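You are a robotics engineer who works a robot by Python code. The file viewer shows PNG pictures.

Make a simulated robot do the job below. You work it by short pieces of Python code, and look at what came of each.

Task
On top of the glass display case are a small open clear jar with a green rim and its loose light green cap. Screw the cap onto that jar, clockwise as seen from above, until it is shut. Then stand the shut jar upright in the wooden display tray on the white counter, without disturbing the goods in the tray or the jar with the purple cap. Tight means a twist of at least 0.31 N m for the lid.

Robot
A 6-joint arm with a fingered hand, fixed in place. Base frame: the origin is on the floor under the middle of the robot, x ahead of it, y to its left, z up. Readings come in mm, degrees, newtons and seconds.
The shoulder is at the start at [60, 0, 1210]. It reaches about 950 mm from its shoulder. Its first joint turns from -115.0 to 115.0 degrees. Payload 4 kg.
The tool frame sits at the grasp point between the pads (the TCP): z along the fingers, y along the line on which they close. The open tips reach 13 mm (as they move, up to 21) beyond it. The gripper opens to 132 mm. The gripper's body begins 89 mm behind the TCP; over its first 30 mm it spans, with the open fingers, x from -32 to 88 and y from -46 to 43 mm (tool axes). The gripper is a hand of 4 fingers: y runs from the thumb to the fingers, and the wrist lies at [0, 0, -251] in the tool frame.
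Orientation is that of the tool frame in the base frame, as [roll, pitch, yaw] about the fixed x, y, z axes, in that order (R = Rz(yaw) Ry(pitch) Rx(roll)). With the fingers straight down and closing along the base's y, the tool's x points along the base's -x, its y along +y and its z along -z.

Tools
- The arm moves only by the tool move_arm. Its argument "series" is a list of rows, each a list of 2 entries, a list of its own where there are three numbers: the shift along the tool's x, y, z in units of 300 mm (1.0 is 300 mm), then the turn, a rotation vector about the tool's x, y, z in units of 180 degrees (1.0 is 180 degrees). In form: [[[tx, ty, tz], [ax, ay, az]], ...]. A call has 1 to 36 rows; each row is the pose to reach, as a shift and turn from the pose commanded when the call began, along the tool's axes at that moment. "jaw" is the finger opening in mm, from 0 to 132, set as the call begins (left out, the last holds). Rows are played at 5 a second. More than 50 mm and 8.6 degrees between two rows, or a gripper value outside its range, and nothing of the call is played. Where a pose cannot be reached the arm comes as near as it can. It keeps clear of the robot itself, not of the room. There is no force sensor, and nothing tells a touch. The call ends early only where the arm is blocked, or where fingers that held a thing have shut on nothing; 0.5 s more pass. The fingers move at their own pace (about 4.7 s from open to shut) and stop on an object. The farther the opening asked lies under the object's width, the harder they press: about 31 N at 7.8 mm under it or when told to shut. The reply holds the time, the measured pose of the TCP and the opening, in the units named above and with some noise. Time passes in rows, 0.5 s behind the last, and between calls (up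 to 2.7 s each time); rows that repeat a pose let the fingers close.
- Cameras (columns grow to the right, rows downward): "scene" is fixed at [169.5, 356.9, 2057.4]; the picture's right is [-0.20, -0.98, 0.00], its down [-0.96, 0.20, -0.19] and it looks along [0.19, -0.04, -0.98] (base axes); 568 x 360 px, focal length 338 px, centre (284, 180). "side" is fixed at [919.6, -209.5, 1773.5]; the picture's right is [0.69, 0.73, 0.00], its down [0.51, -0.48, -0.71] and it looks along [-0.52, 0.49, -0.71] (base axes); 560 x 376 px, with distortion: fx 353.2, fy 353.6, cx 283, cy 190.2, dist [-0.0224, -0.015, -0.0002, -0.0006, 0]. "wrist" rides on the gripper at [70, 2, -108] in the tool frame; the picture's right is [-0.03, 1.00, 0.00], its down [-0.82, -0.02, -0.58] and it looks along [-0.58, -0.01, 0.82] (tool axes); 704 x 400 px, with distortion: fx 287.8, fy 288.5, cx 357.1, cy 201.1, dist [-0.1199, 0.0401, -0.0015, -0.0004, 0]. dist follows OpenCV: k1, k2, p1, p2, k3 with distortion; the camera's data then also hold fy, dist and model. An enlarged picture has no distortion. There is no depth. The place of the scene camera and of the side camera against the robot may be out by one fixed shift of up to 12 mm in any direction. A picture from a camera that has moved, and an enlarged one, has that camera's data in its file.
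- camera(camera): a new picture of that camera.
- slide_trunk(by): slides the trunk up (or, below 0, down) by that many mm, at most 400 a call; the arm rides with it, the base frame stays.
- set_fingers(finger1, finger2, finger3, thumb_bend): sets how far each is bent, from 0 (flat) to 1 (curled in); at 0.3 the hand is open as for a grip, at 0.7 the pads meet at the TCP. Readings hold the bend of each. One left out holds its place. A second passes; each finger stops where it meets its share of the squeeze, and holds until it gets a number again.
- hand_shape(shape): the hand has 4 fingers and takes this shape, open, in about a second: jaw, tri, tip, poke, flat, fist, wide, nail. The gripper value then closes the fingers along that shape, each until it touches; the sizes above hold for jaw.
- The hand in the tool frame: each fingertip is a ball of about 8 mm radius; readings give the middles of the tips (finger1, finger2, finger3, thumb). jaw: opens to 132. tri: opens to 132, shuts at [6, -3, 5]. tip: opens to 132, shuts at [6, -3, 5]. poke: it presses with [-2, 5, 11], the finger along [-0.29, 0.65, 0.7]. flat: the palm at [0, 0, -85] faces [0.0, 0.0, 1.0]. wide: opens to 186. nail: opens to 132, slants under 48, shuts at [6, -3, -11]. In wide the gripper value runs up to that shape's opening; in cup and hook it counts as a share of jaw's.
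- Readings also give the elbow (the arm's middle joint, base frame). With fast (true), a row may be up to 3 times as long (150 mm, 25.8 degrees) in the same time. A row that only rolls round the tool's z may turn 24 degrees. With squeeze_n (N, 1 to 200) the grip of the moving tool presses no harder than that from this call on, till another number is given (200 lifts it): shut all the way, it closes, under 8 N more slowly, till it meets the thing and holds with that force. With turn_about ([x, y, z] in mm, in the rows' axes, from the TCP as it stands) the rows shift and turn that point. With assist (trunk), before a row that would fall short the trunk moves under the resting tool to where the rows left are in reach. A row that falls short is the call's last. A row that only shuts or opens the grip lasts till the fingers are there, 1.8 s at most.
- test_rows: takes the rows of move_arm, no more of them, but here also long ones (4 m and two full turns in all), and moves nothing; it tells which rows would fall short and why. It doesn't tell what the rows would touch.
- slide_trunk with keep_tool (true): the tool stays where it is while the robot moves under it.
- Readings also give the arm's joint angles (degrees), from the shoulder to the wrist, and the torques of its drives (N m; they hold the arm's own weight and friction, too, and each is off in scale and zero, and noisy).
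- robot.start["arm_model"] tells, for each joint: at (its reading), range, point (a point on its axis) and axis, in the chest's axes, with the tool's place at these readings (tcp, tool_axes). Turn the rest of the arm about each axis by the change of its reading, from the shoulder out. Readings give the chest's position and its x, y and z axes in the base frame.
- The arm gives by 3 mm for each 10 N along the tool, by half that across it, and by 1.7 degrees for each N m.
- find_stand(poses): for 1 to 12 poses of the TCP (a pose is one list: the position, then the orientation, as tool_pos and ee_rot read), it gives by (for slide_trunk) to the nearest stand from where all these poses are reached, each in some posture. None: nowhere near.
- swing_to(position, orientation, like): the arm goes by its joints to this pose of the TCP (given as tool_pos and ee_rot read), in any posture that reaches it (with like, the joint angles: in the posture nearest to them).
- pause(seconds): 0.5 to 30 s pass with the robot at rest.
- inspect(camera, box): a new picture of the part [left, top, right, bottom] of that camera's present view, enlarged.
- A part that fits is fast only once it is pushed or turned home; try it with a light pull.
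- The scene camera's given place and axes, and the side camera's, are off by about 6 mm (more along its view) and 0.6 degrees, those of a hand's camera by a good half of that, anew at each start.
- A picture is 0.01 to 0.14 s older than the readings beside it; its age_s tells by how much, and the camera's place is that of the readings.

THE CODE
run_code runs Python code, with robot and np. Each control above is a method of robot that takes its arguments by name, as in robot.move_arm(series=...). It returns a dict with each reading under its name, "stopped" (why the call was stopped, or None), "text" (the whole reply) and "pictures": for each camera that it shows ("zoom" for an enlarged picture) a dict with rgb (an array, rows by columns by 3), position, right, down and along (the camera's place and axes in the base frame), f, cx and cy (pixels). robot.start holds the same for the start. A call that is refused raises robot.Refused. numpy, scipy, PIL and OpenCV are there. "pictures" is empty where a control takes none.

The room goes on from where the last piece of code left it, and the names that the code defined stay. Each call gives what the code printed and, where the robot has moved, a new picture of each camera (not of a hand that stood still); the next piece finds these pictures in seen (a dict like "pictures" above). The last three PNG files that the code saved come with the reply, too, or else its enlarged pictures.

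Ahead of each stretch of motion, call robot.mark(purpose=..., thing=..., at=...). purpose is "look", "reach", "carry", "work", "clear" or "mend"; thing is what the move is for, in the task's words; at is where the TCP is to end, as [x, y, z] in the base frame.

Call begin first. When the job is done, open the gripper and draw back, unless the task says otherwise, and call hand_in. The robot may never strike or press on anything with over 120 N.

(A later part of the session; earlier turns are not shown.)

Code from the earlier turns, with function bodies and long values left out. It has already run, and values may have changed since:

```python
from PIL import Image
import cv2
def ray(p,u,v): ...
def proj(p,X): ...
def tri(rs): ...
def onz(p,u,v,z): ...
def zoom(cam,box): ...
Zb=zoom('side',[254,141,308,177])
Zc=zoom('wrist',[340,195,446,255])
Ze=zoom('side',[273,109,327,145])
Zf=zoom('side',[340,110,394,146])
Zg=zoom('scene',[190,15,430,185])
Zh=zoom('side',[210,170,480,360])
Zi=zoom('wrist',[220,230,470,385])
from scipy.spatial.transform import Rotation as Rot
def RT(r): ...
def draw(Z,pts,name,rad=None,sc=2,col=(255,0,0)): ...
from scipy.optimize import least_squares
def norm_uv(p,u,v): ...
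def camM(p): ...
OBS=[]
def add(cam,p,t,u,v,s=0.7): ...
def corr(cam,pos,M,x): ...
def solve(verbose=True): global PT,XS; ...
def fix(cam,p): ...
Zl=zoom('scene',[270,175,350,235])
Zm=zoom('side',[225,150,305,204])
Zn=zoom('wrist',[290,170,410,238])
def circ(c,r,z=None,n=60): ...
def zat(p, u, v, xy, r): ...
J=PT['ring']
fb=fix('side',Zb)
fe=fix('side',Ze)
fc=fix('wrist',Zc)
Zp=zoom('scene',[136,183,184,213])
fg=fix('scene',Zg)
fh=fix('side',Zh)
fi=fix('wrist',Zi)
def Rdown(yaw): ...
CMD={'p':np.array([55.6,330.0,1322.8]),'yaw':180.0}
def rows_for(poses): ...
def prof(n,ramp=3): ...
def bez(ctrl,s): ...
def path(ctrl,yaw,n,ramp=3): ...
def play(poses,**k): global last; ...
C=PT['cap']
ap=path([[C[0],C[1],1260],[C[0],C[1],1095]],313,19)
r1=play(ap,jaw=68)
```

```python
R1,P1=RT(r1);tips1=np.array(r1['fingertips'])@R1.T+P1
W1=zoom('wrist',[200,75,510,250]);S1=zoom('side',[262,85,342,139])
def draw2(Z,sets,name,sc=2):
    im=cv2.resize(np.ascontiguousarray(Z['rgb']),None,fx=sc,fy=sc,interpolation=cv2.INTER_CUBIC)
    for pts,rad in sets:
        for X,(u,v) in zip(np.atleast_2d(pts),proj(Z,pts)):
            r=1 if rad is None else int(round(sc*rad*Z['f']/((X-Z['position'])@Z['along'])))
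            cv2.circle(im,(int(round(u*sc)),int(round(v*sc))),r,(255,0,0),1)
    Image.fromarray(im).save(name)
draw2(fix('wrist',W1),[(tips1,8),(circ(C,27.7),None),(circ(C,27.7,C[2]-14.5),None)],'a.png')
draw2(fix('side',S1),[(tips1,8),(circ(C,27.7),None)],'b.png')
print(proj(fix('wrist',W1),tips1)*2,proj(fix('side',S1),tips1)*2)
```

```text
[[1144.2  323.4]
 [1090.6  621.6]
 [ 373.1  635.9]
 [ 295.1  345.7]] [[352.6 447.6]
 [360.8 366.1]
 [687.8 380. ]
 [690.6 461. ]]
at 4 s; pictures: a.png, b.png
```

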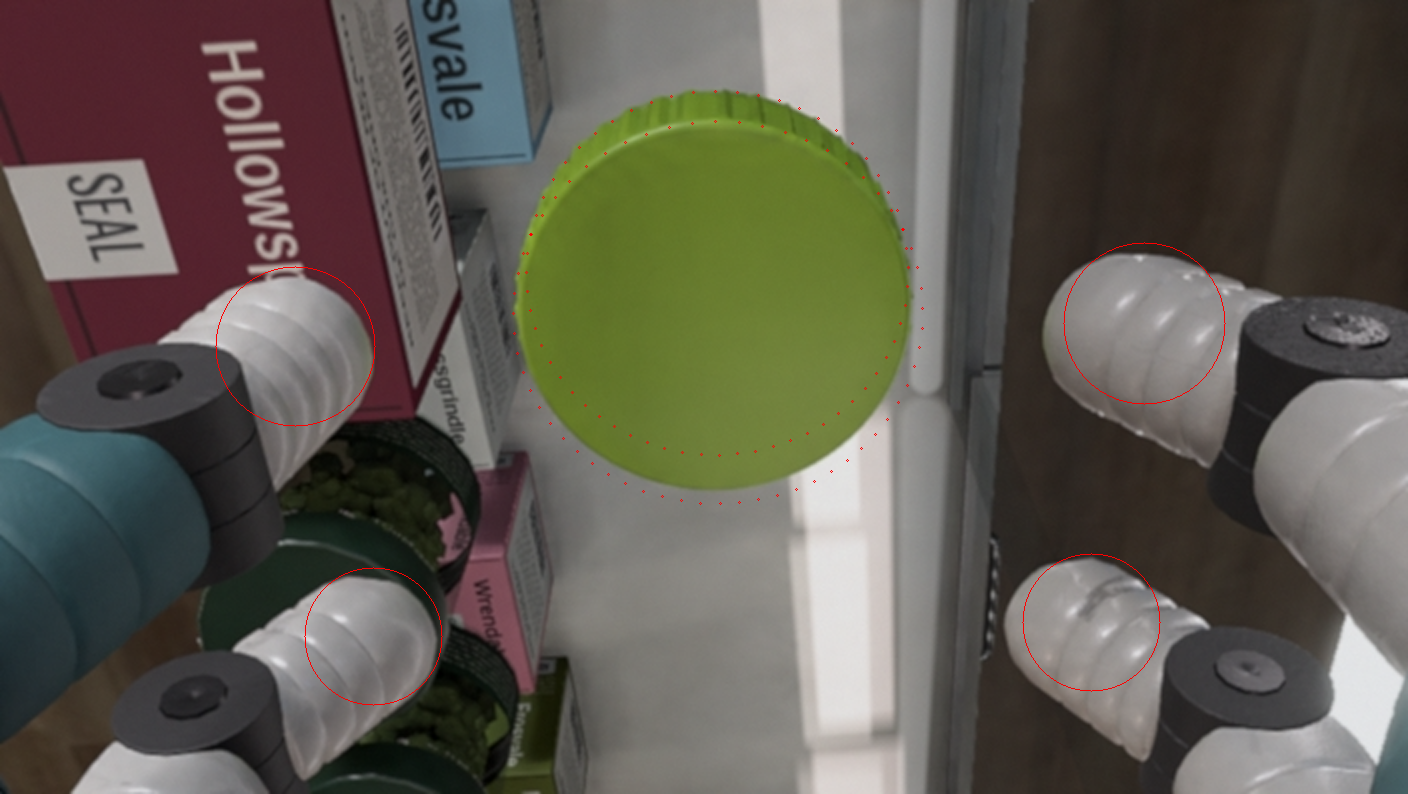

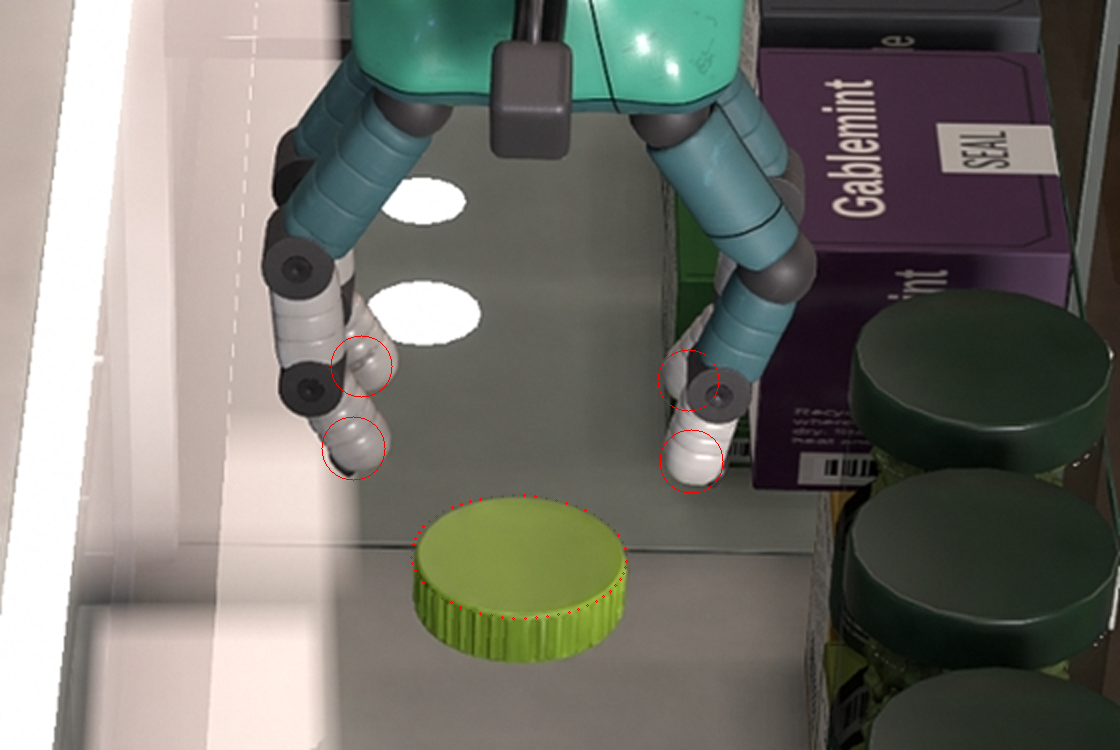

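```python
tn=np.array([[18.2,41.85,5],[-18.2,41.85,5],[-18.2,-41.85,5],[18.2,-41.85,5]])@R1.T+P1
for t,uv in zip(tn,[(1126,333),(1075,627),(370,643),(294,354)]): add('wrist',W1,t,uv[0]/2,uv[1]/2,.8)
for t,uv in zip(tn,[(359,445),(367,364),(695,374),(694,456)]): add('side',S1,t,uv[0]/2,uv[1]/2,.9)
u,v=proj(fix('wrist',W1),C)[0]+np.array([713-719,304-313])/2
add('wrist',W1,'cap',u,v,.5)
solve()
C=PT['cap'];J=PT['ring']
fe=fix('side',Ze);fb=fix('side',Zb)
print('cap bottom',zat(fe,270,247,C,27.5), 'neck',zat(fb,261,43,J,24.5))
draw2(fix('wrist',W1),[(tn,8),(circ(C,27.2),None),(circ(C,27.5,C[2]-14.5),None)],'a.png')
```

```text
shift [ 2.2  7.3 -2.4]
[[-0.3, 0.64, -2.0, 0.44, -0.37, 0.45], [3.19, 0.61, 4.91, 0.24, 0.05, 0.12], [2.1, -0.66, -3.63, -0.07, -0.45, 0.15]]
cost 34.616389365569354 61
bb [ 546.7  155.2 1044.6] [2.9 1.7 3.4]
brown [ 628.7  361.4 1152.1] [1.7 1.6 2.1]
cap [ 190.8  572.3 1046.2] [0.6 0.7 1. ]
cc [ 579.4  579.2 1030.4] [1.4 1.7 2.2]
cn [ 262.1  262.4 1030.9] [0.9 0.7 1.2]
pink [ 590.5  400.5 1137.6] [1.6 1.5 2. ]
pur [ 390.1  702.2 1101.7] [0.8 1.3 1.3]
ring [ 296.6  376.5 1084.1] [0.7 0.6 1. ]
wb [ 570.9  242.8 1043.8] [2.8 1.6 3.4]
cap bottom [1032.1  993. ] neck [1136.8 1099.4]
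at 4 s; pictures: a.png
```

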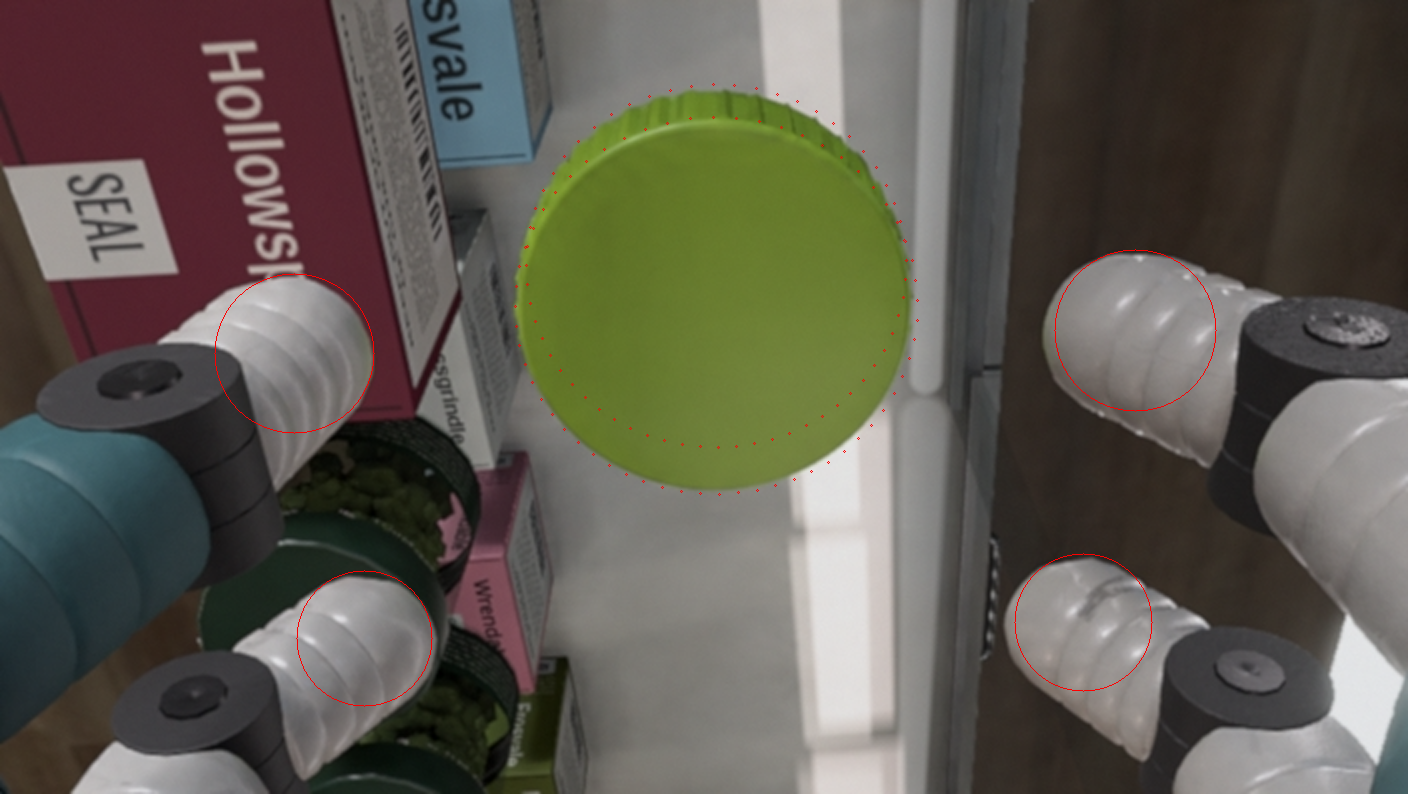

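```python
robot.mark(purpose='reach',thing='light green cap',at=[190.8,572.6,1045.6])
r2=play(path([[190.8,572.6,1045.6]],313,5,2))
r3=play([(CMD['p'],CMD['yaw'])],jaw=0)
W2=zoom('wrist',[200,100,510,275]);S2=zoom('side',[273,104,327,140])
```

```text
t: 5.7
tool_pos: [191.7, 571.6, 1044.9]
ee_rot: [179.7, 0.0, -47.2]
grip_width: 67.6
shape: jaw
bend: [0.5, 0.5, 0.5, 0.49]
fingertips: [[18.3, 41.8, 5.4], [-18.4, 41.8, 4.8], [-18.2, -41.4, 4.8], [18.4, -42.4, 5.1]]
joint angles: [-77.1, 49.4, 0.0, 75.0, 0.1, 55.8, -145.8]
joint torques: [0.37, -22.12, -0.28, -6.59, -0.14, 0.01, -0.02]
elbow: [130.8, 308.4, 1434.0]
joints allow a turn about the tool's z of: [310.0, -20.0]
trunk travel left (down, up): [-917.0, 73.0]
chest position: [-0.7, -0.4, 1210.5]
chest axes: [[1.0, 0.0, 0.0], [0.0, 1.0, -0.0001], [0.0, 0.0001, 1.0]]
t: 7.8
tool_pos: [191.7, 571.4, 1045.0]
ee_rot: [179.7, 0.0, -47.2]
grip_width: 36.3
shape: jaw
bend: [0.6, 0.6, 0.6, 0.59]
fingertips: [[18.0, 25.2, 4.6], [-18.1, 25.6, 3.5], [-17.5, -24.6, 3.8], [20.2, -24.8, 3.7]]
joint angles: [-77.1, 49.4, 0.0, 75.0, 0.1, 55.8, -145.8]
joint torques: [0.3, -21.97, -0.13, -6.53, -0.16, 0.05, -0.04]
elbow: [130.8, 308.4, 1434.0]
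joints allow a turn about the tool's z of: [310.0, -20.0]
trunk travel left (down, up): [-917.0, 73.0]
chest position: [-0.7, -0.5, 1210.5]
chest axes: [[1.0, 0.0, 0.0], [0.0, 1.0, 0.0], [0.0, 0.0, 1.0]]
at 8 s; pictures: scene, wrist, side, 032_zoom.png, 033_zoom.png
```

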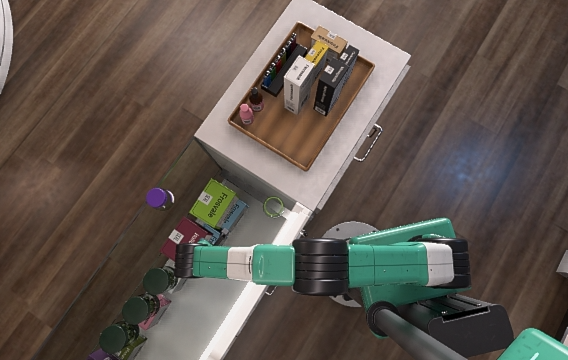

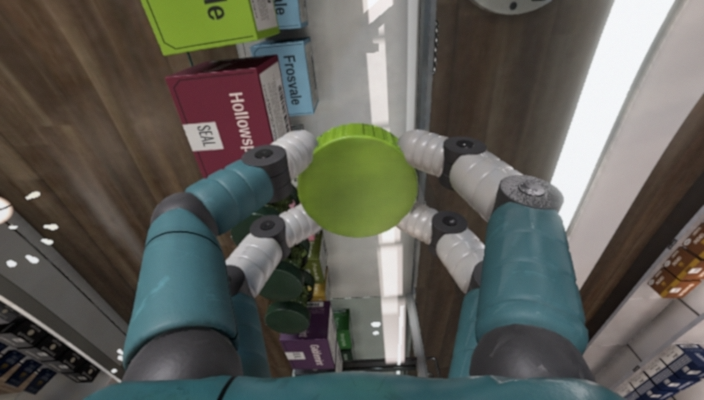

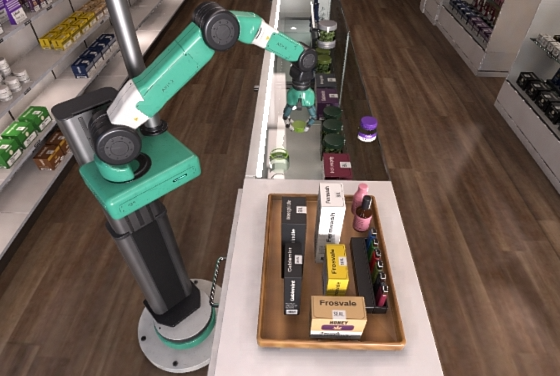

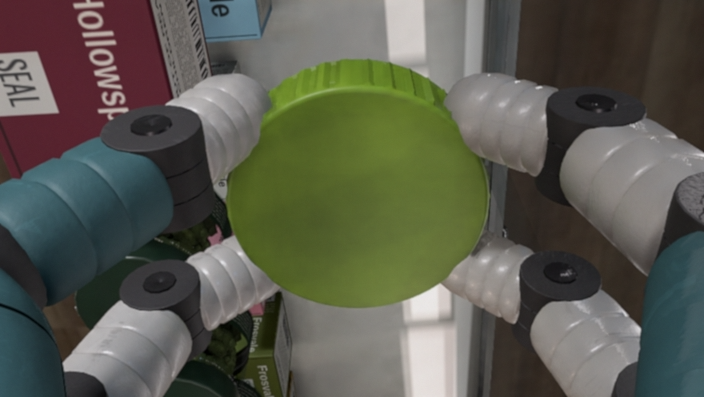

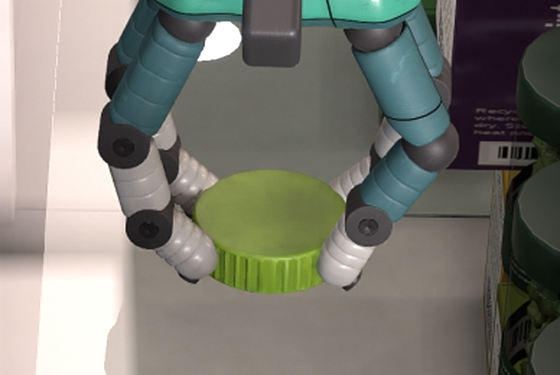

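```python
robot.mark(purpose='carry',thing='light green cap',at=[float(J[0]),float(J[1]),1106])
p=CMD['p']
r4=play(path([[p[0],p[1],1150],[J[0]-5,J[1]+10,1205],[J[0],J[1],1128]],313,14,4))
W3=zoom('wrist',[250,70,470,250]);S3=zoom('side',[246,128,314,174])
```

```text
t: 11.1
tool_pos: [297.1, 375.6, 1126.7]
ee_rot: [179.7, 0.0, -47.2]
grip_width: 36.7
shape: jaw
bend: [0.6, 0.6, 0.6, 0.59]
fingertips: [[18.0, 25.2, 4.6], [-18.1, 25.6, 3.5], [-17.5, -24.6, 3.8], [19.0, -24.1, 3.9]]
joint angles: [-57.8, 24.4, 0.0, 106.9, 0.1, 48.9, -165.1]
joint torques: [0.44, -15.59, -0.16, -6.13, -0.25, -0.06, 0.05]
elbow: [165.4, 164.4, 1550.9]
joints allow a turn about the tool's z of: [330.0, 0.0]
trunk travel left (down, up): [-917.0, 73.0]
chest position: [-0.7, -0.5, 1210.5]
chest axes: [[1.0, 0.0, 0.0], [0.0, 1.0, 0.0], [0.0, 0.0, 1.0]]
at 11 s; pictures: scene, wrist, side, 036_zoom.png, 037_zoom.png
```

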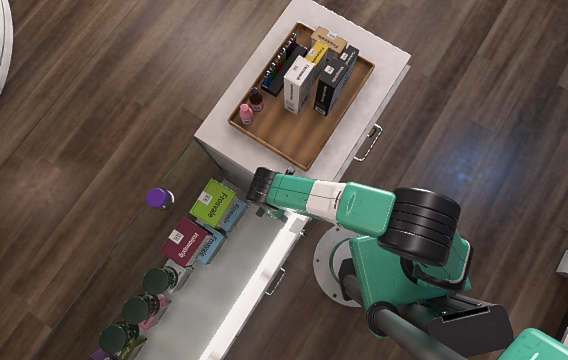

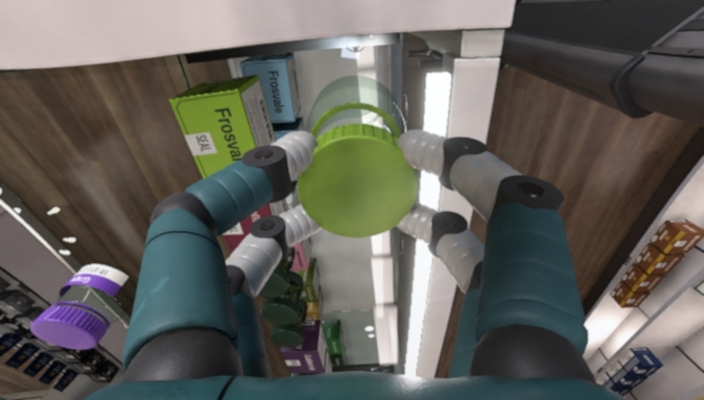

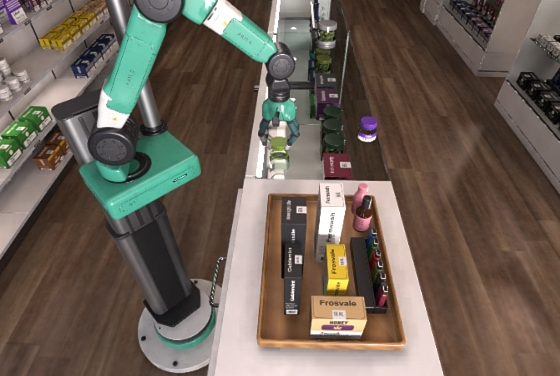

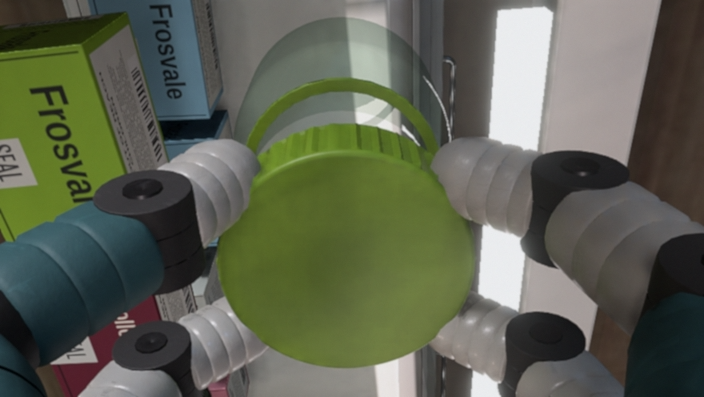

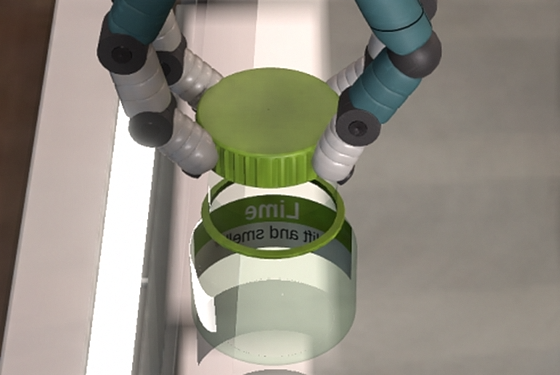

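```python
R4,P4=RT(r4)
fw=fix('wrist',W3);fs=fix('side',S3)
def fitc(obs,x0,r=None):
    def f(x):
        rr=x[3] if r is None else r
        return [np.linalg.norm(onz(p,u,v,x[2])[:2]-x[:2])-rr for p,L in obs for u,v in L]
    so=least_squares(f,np.r_[x0,27.] if r is None else np.array(x0));return np.round(so.x,2).tolist(),np.round(so.fun,1)
print('cap top',fitc([(fw,[(217,262),(474,257),(347,368),(345,151),(255,336),(435,336)]),(fs,[(272,68),(270,155),(196,112)])],P4))
print('cap top tri',tri([ray(fs,271,111),ray(fw,345.5,258)]))
cc=P4+[0,0,1]
draw2(fw,[(circ(cc,27),None),(circ(cc,27.3,cc[2]-14.5),None),(circ(J,27.2),None)],'a.png')
draw2(fs,[(circ(cc,27),None),(circ(cc,27.3,cc[2]-14.5),None),(circ(J,27.2),None)],'b.png')
```

```text
cap top ([298.72, 371.67, 1134.78, 25.61], array([-0.3, -0. , -0. , -0. , -0.3, -0.3,  0.7,  0.4, -0.2]))
cap top tri (array([ 303.2,  368.2, 1138.7]), [np.float64(1.2933359397739104), np.float64(1.2933359397739914)])
at 11 s; pictures: a.png, b.png
```

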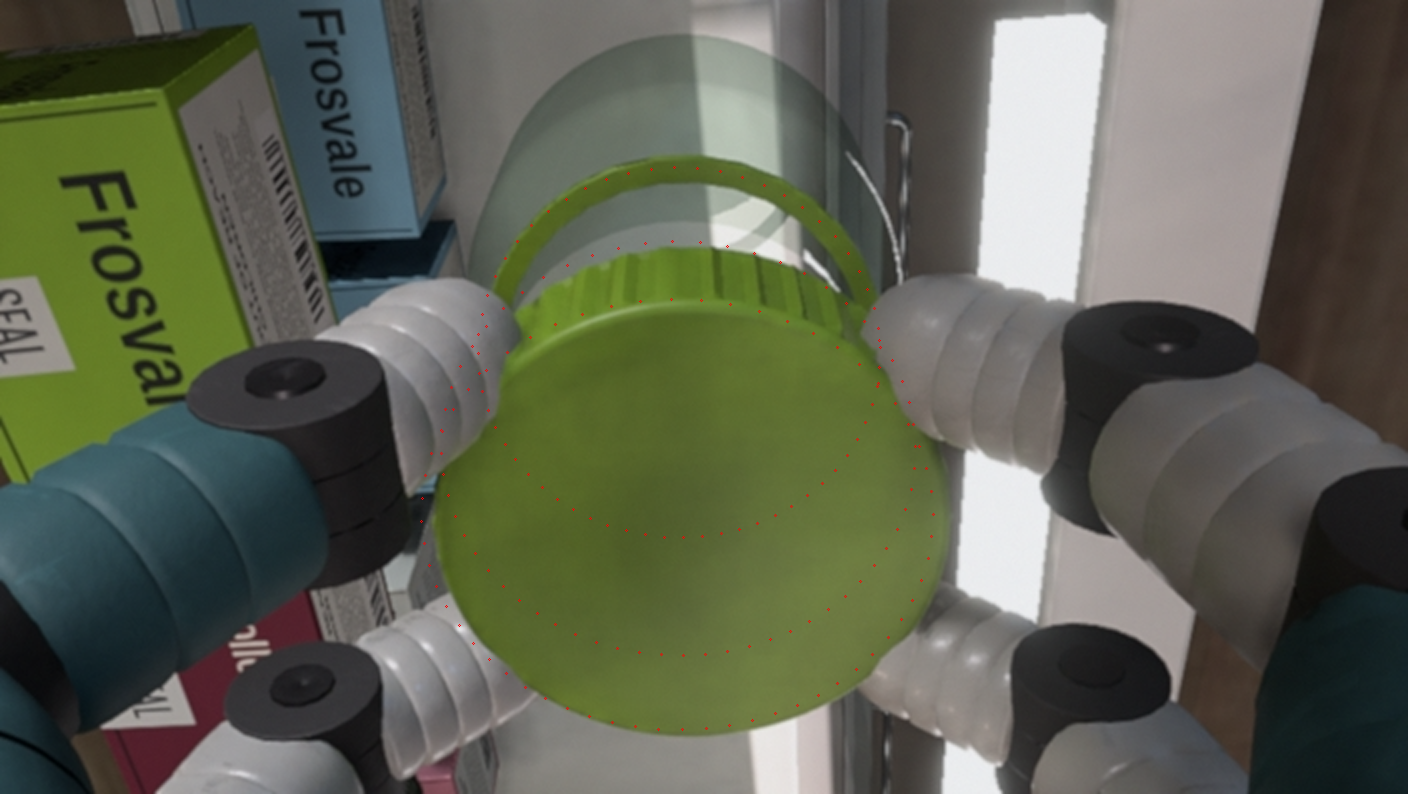

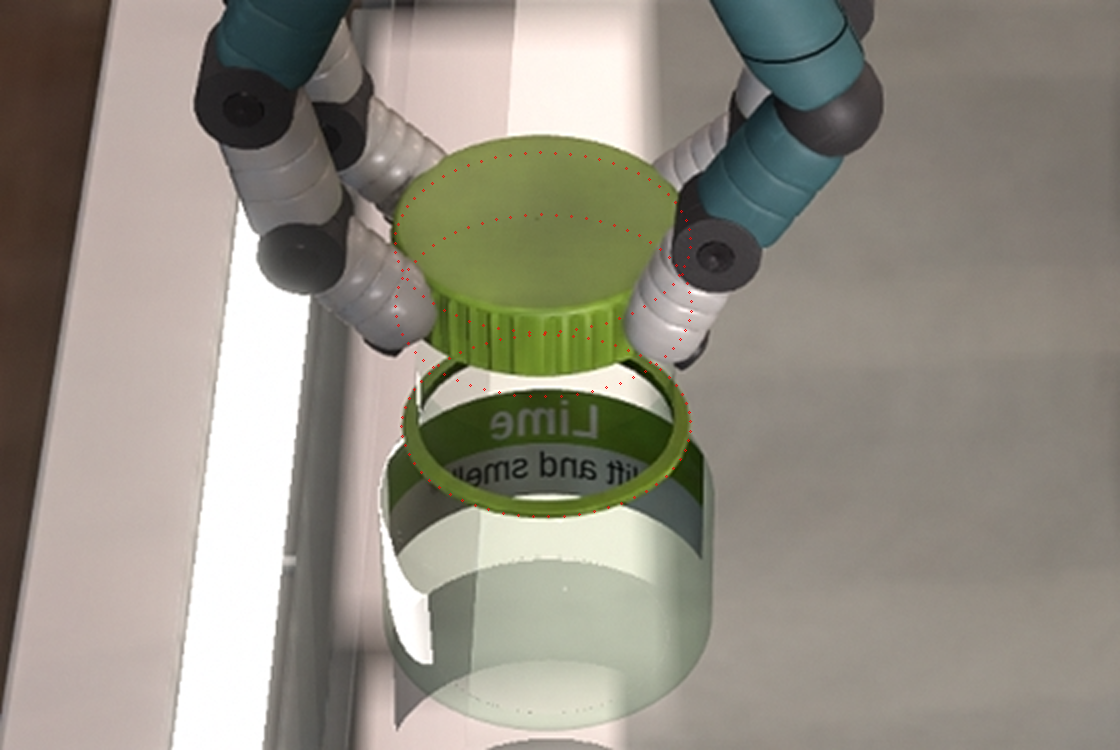

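```python
robot.mark(purpose='carry',thing='light green cap',at=[296.3,377.3,1100])
r5=play(path([[296.3,377.3,1122],[296.3,377.3,1100]],313,6,3))
W4=zoom('wrist',[250,70,470,250]);S4=zoom('side',[246,133,314,179])
```

```text
t: 12.8
tool_pos: [295.1, 376.7, 1102.2]
ee_rot: [179.9, -0.1, -47.2]
grip_width: 37.3
shape: jaw
bend: [0.6, 0.6, 0.6, 0.59]
fingertips: [[18.0, 25.2, 4.6], [-18.1, 25.6, 3.5], [-17.5, -24.6, 3.8], [19.0, -24.1, 3.9]]
joint angles: [-57.9, 26.8, 0.0, 108.7, -0.1, 44.7, -164.8]
joint torques: [-0.21, -12.87, -0.04, -4.4, 0.17, 0.04, 0.0]
elbow: [170.5, 180.2, 1541.7]
joints allow a turn about the tool's z of: [330.0, 0.0]
trunk travel left (down, up): [-917.0, 73.0]
chest position: [-0.7, -0.9, 1210.6]
chest axes: [[1.0, 0.0, 0.0], [0.0, 1.0, 0.0004], [0.0, -0.0004, 1.0]]
at 13 s; pictures: scene, wrist, side, 040_zoom.png, 041_zoom.png
```

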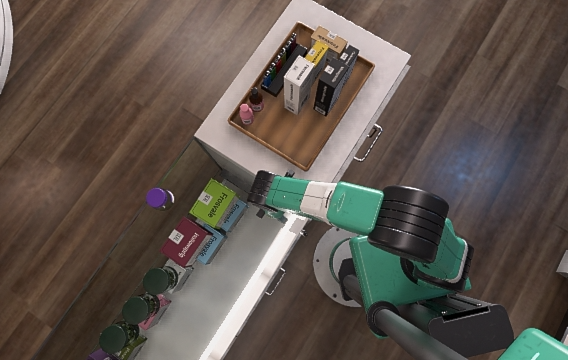

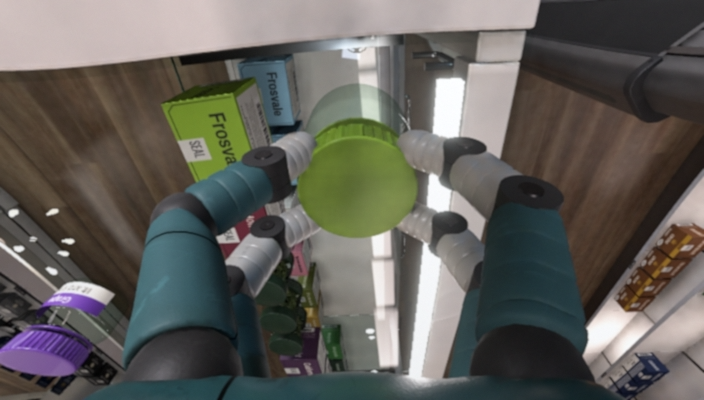

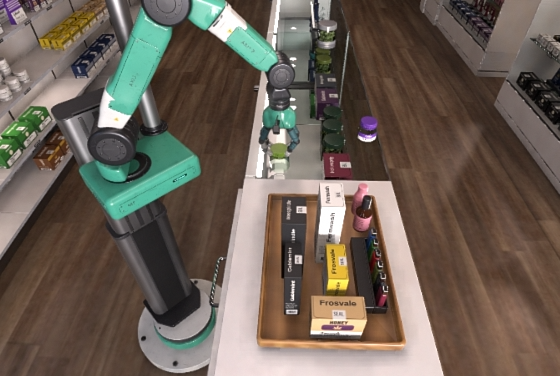

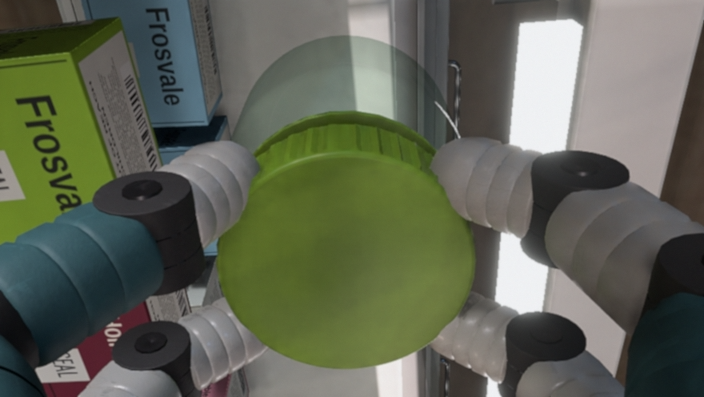

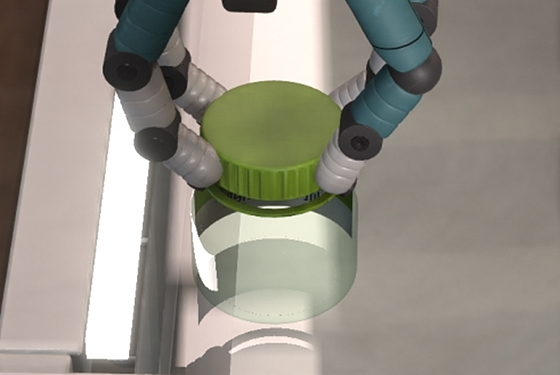

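```python
robot.mark(purpose='work',thing='light green cap',at=[296.3,377.3,1096.5])
r6=play(path([[296.3,377.3,1096.5]],133,23,2))
W5=zoom('wrist',[250,70,470,250]);S5=zoom('side',[246,133,314,179])
```

```text
t: 18.0
tool_pos: [296.5, 377.2, 1100.2]
ee_rot: [179.9, 0.1, 133.2]
grip_width: 37.3
shape: jaw
bend: [0.6, 0.6, 0.6, 0.59]
fingertips: [[18.0, 25.2, 4.6], [-18.1, 25.6, 3.5], [-17.5, -24.6, 3.8], [19.0, -24.1, 3.9]]
joint angles: [-58.0, 26.9, 0.0, 109.0, -0.1, 44.0, 15.0]
joint torques: [0.36, -10.28, -0.13, -3.34, -0.16, 0.11, 0.02]
elbow: [171.6, 178.4, 1540.1]
joints allow a turn about the tool's z of: [150.0, -180.0]
trunk travel left (down, up): [-917.0, 73.0]
chest position: [-1.1, -1.0, 1210.5]
chest axes: [[1.0, 0.0, 0.0004], [0.0, 1.0, 0.0004], [-0.0004, -0.0004, 1.0]]
at 18 s; pictures: scene, wrist, side, 044_zoom.png, 045_zoom.png
```

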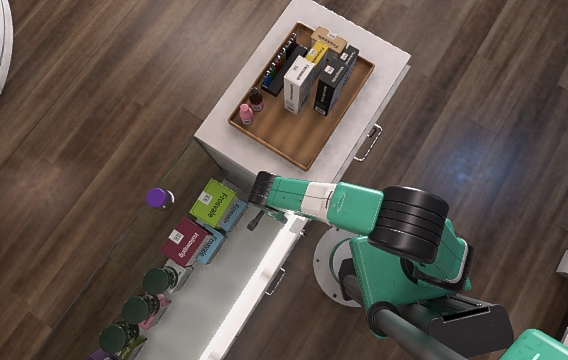

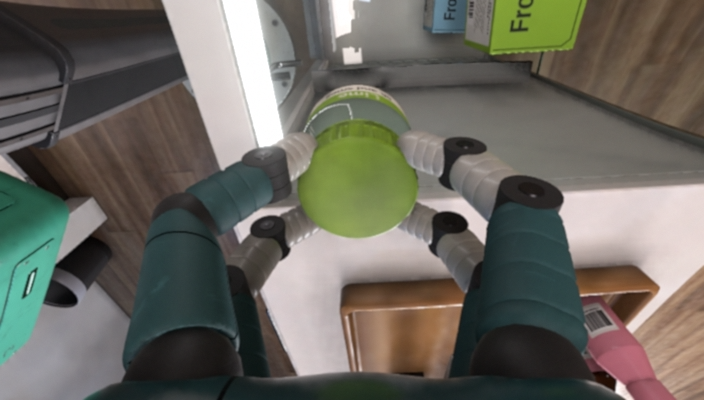

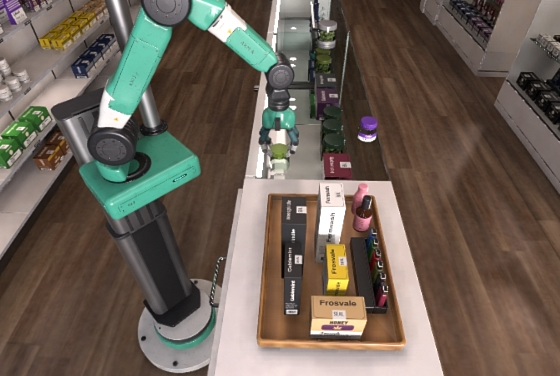

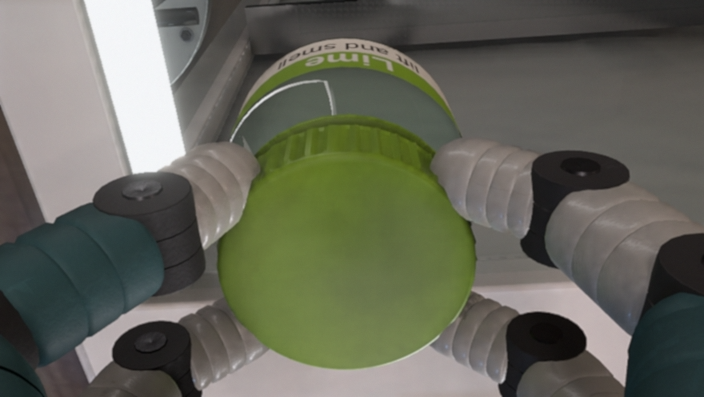

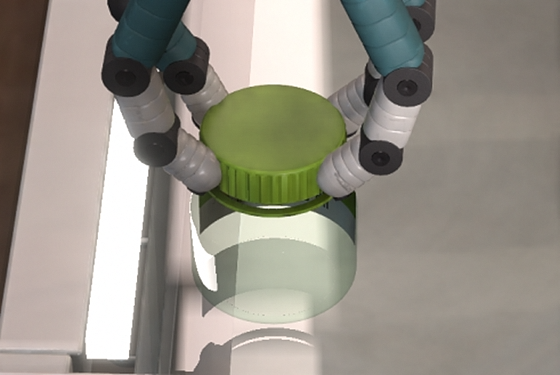

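```python
robot.mark(purpose='work',thing='light green cap',at=[296.3,377.3,1091])
r7=play(path([[296.3,377.3,1091]],33,13,2))
W6=zoom('wrist',[250,70,470,250]);S6=zoom('side',[246,133,314,179])
```

```text
t: 20.9
tool_pos: [296.5, 377.9, 1098.5]
ee_rot: [-180.0, -0.5, 33.5]
grip_width: 37.0
shape: jaw
bend: [0.6, 0.6, 0.61, 0.59]
fingertips: [[18.0, 25.2, 4.6], [-18.1, 25.6, 3.5], [-17.5, -24.6, 3.8], [19.0, -24.1, 3.9]]
joint angles: [-58.0, 27.0, 0.0, 109.2, -0.3, 43.5, 114.7]
joint torques: [0.32, -6.65, -0.17, -1.05, 0.05, -0.09, 0.21]
elbow: [169.6, 176.6, 1539.9]
joints allow a turn about the tool's z of: [50.0, -280.0]
trunk travel left (down, up): [-917.0, 73.0]
chest position: [0.0, -1.4, 1209.1]
chest axes: [[1.0, 0.0, 0.0008], [0.0, 1.0, 0.0009], [-0.0008, -0.0009, 1.0]]
at 21 s; pictures: scene, wrist, side, 048_zoom.png, 049_zoom.png
```

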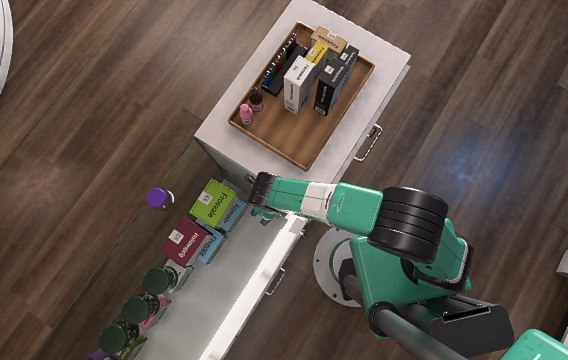

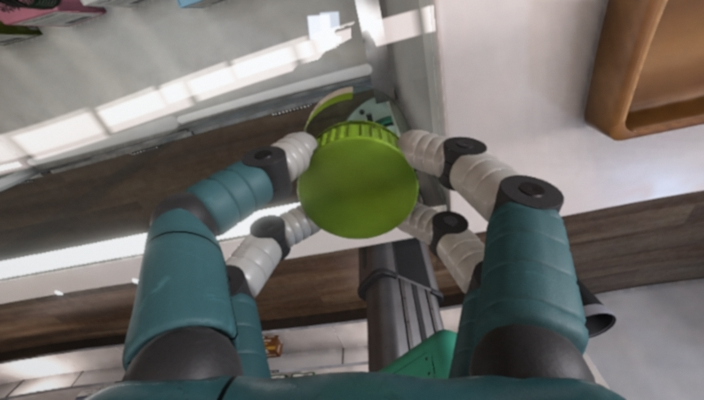

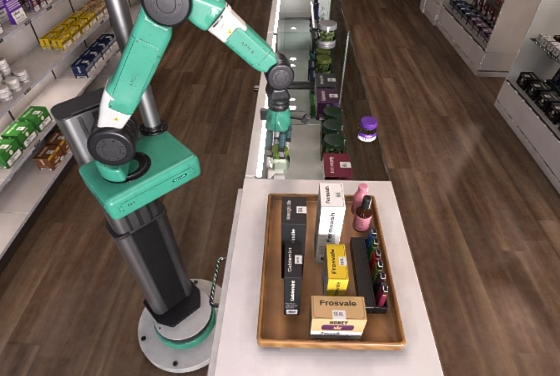

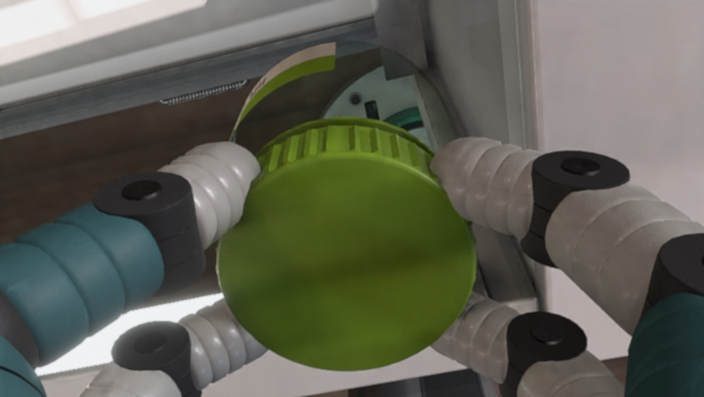

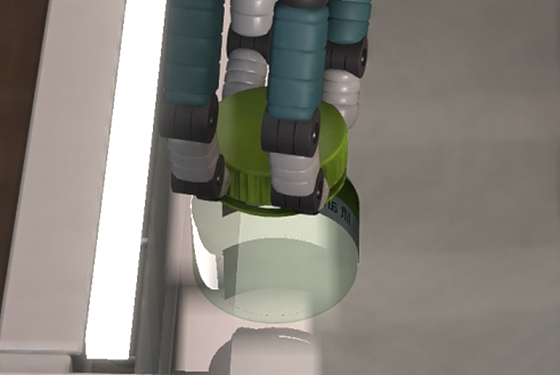

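```python
def ang(p,u,v,c,r=32,k=0):
    o,d=ray(p,u,v);z=zat(p,u,v,c,r)[k];X=o+d*(z-o[2])/d[2]
    return round(float(np.degrees(np.arctan2(X[1]-c[1],X[0]-c[0]))),1),round(float(z),1)
print('start edge',ang(fix('wrist',Zc),264,123,J),'start Lime centre',ang(fix('side',Zb),260,133,J,k=1))
print('half turn Lime centre',ang(fix('wrist',W5),349,60,J))
print('now edge',ang(fix('wrist',W6),335,69,J))
robot.mark(purpose='work',thing='light green cap',at=[296.3,377.3,1084])
r8=play(path([[296.3,377.3,1084]],30,4,1))
W7=zoom('wrist',[250,70,470,250]);S7=zoom('side',[246,133,314,179])
```

```text
start edge (-151.6, 1066.0) start Lime centre (137.8, 1059.2)
half turn Lime centre (128.3, 1054.4)
now edge (37.3, 1056.8)
t: 22.0
tool_pos: [296.3, 377.1, 1096.8]
ee_rot: [-179.6, -0.4, 30.5]
grip_width: 37.5
shape: jaw
bend: [0.61, 0.61, 0.61, 0.59]
fingertips: [[18.0, 25.2, 4.6], [-18.1, 25.6, 3.5], [-17.5, -24.6, 3.8], [19.0, -24.1, 3.9]]
joint angles: [-57.9, 27.2, 0.0, 109.2, 0.1, 43.1, 117.3]
joint torques: [0.59, 0.18, -0.3, 1.35, 0.34, -0.21, 0.19]
elbow: [171.6, 178.9, 1540.1]
joints allow a turn about the tool's z of: [50.0, -290.0]
trunk travel left (down, up): [-917.0, 73.0]
chest position: [-1.0, -1.7, 1209.9]
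chest axes: [[1.0, 0.0, 0.0012], [0.0, 1.0, 0.0017], [-0.0012, -0.0017, 1.0]]
at 22 s; pictures: scene, wrist, side, 052_zoom.png, 053_zoom.png
```

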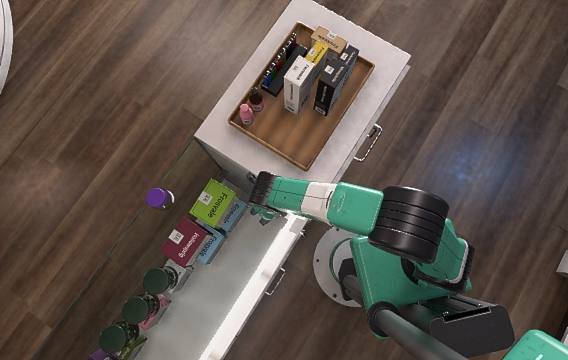

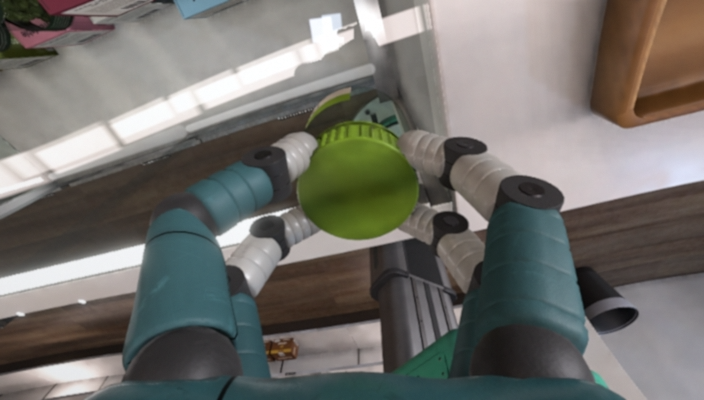

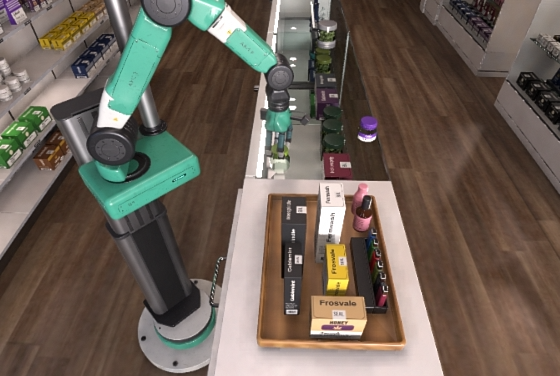

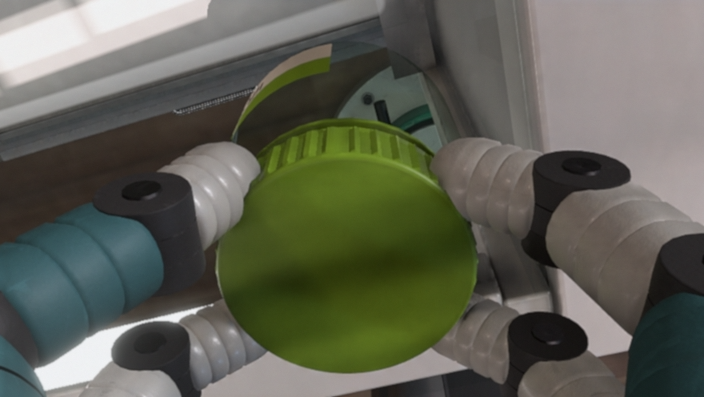

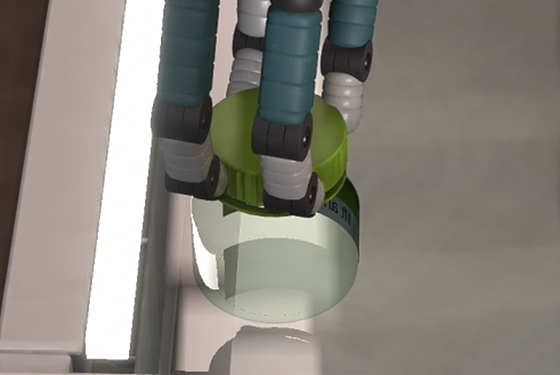

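```python
print('edge',ang(fix('wrist',W7),330,71,J))
robot.mark(purpose='work',thing='light green cap',at=[296.3,377.3,1082.5])
r9=play(path([[296.3,377.3,1082.5]],5,6,2))
W8=zoom('wrist',[250,70,470,250]);S8=zoom('side',[246,133,314,179])
```

```text
edge (36.2, 1059.8)
t: 23.4
tool_pos: [296.6, 377.8, 1098.0]
ee_rot: [-179.5, -0.4, 5.8]
grip_width: 38.0
shape: jaw
bend: [0.61, 0.61, 0.61, 0.59]
fingertips: [[18.5, 25.1, 3.5], [-17.3, 24.6, 2.3], [-17.5, -24.6, 3.8], [19.0, -24.1, 3.9]]
joint angles: [-57.9, 27.2, 0.0, 109.2, -0.1, 43.0, 142.1]
joint torques: [0.61, 1.86, -0.3, 3.28, 0.24, 0.19, 0.32]
elbow: [171.6, 178.9, 1540.1]
joints allow a turn about the tool's z of: [30.0, -310.0]
trunk travel left (down, up): [-917.0, 73.0]
chest position: [-1.1, -1.7, 1209.8]
chest axes: [[1.0, 0.0, 0.0013], [0.0, 1.0, 0.0018], [-0.0013, -0.0018, 1.0]]
at 23 s; pictures: scene, wrist, side, 056_zoom.png, 057_zoom.png
```

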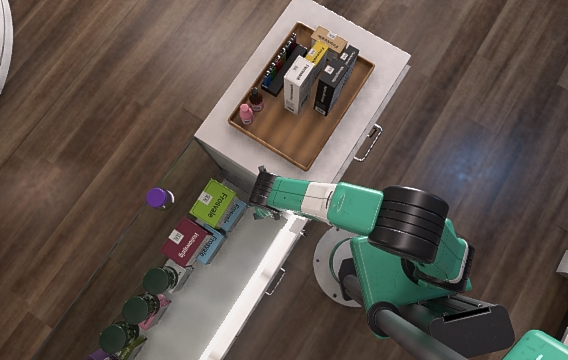

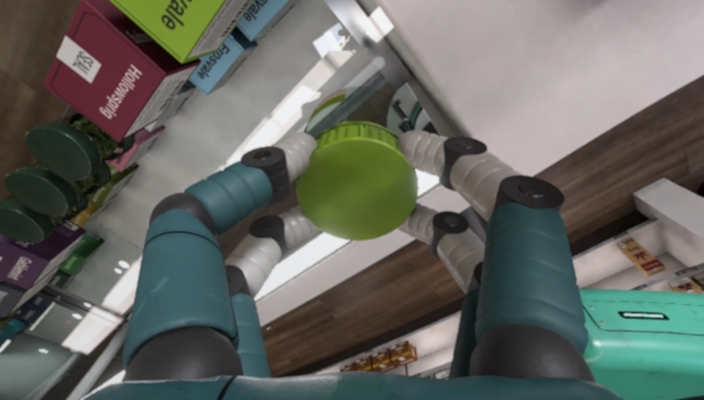

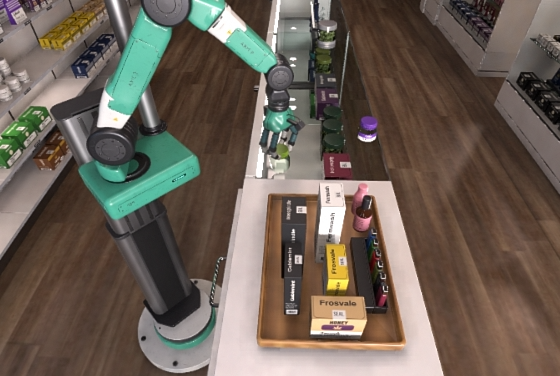

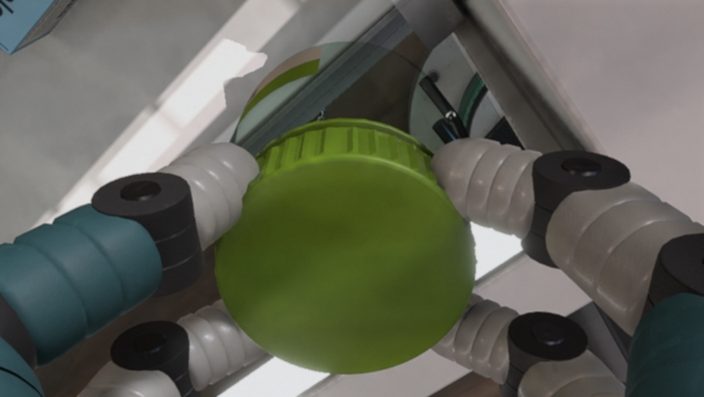

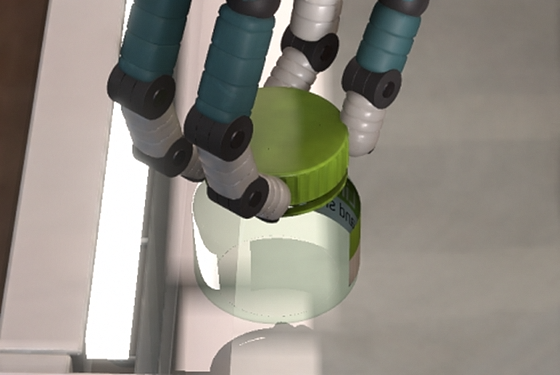

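```python
print('edge',ang(fix('wrist',W8),318,73,J))
robot.mark(purpose='work',thing='light green cap',at=[296.3,377.3,1077])
r10=play([([296.3,377.3,z],y) for z,y in [(1080.5,4.7),(1078.5,4),(1077,2.5),(1077,0),(1077,-3),(1077,-6),(1077,-8)]])
W9=zoom('wrist',[250,70,470,250]);S9=zoom('side',[246,133,314,179])
```

```text
edge (16.7, 1057.1)
t: 25.2
tool_pos: [297.3, 377.6, 1096.4]
ee_rot: [-179.3, -0.4, -7.1]
grip_width: 38.6
shape: jaw
bend: [0.61, 0.61, 0.61, 0.58]
fingertips: [[18.5, 25.1, 3.5], [-19.7, 23.4, 2.8], [-18.6, -24.9, 3.2], [20.4, -24.1, 3.9]]
joint angles: [-57.9, 27.4, 0.0, 109.2, -0.1, 42.8, 155.1]
joint torques: [-0.73, 6.38, -0.15, 5.84, 0.61, 0.15, 0.34]
elbow: [175.0, 180.6, 1541.8]
joints allow a turn about the tool's z of: [10.0, -320.0]
trunk travel left (down, up): [-917.0, 73.0]
chest position: [-1.3, -2.2, 1209.8]
chest axes: [[1.0, 0.0, 0.0014], [0.0, 1.0, 0.0022], [-0.0014, -0.0022, 1.0]]
at 25 s; pictures: scene, wrist, side, 060_zoom.png, 061_zoom.png
```

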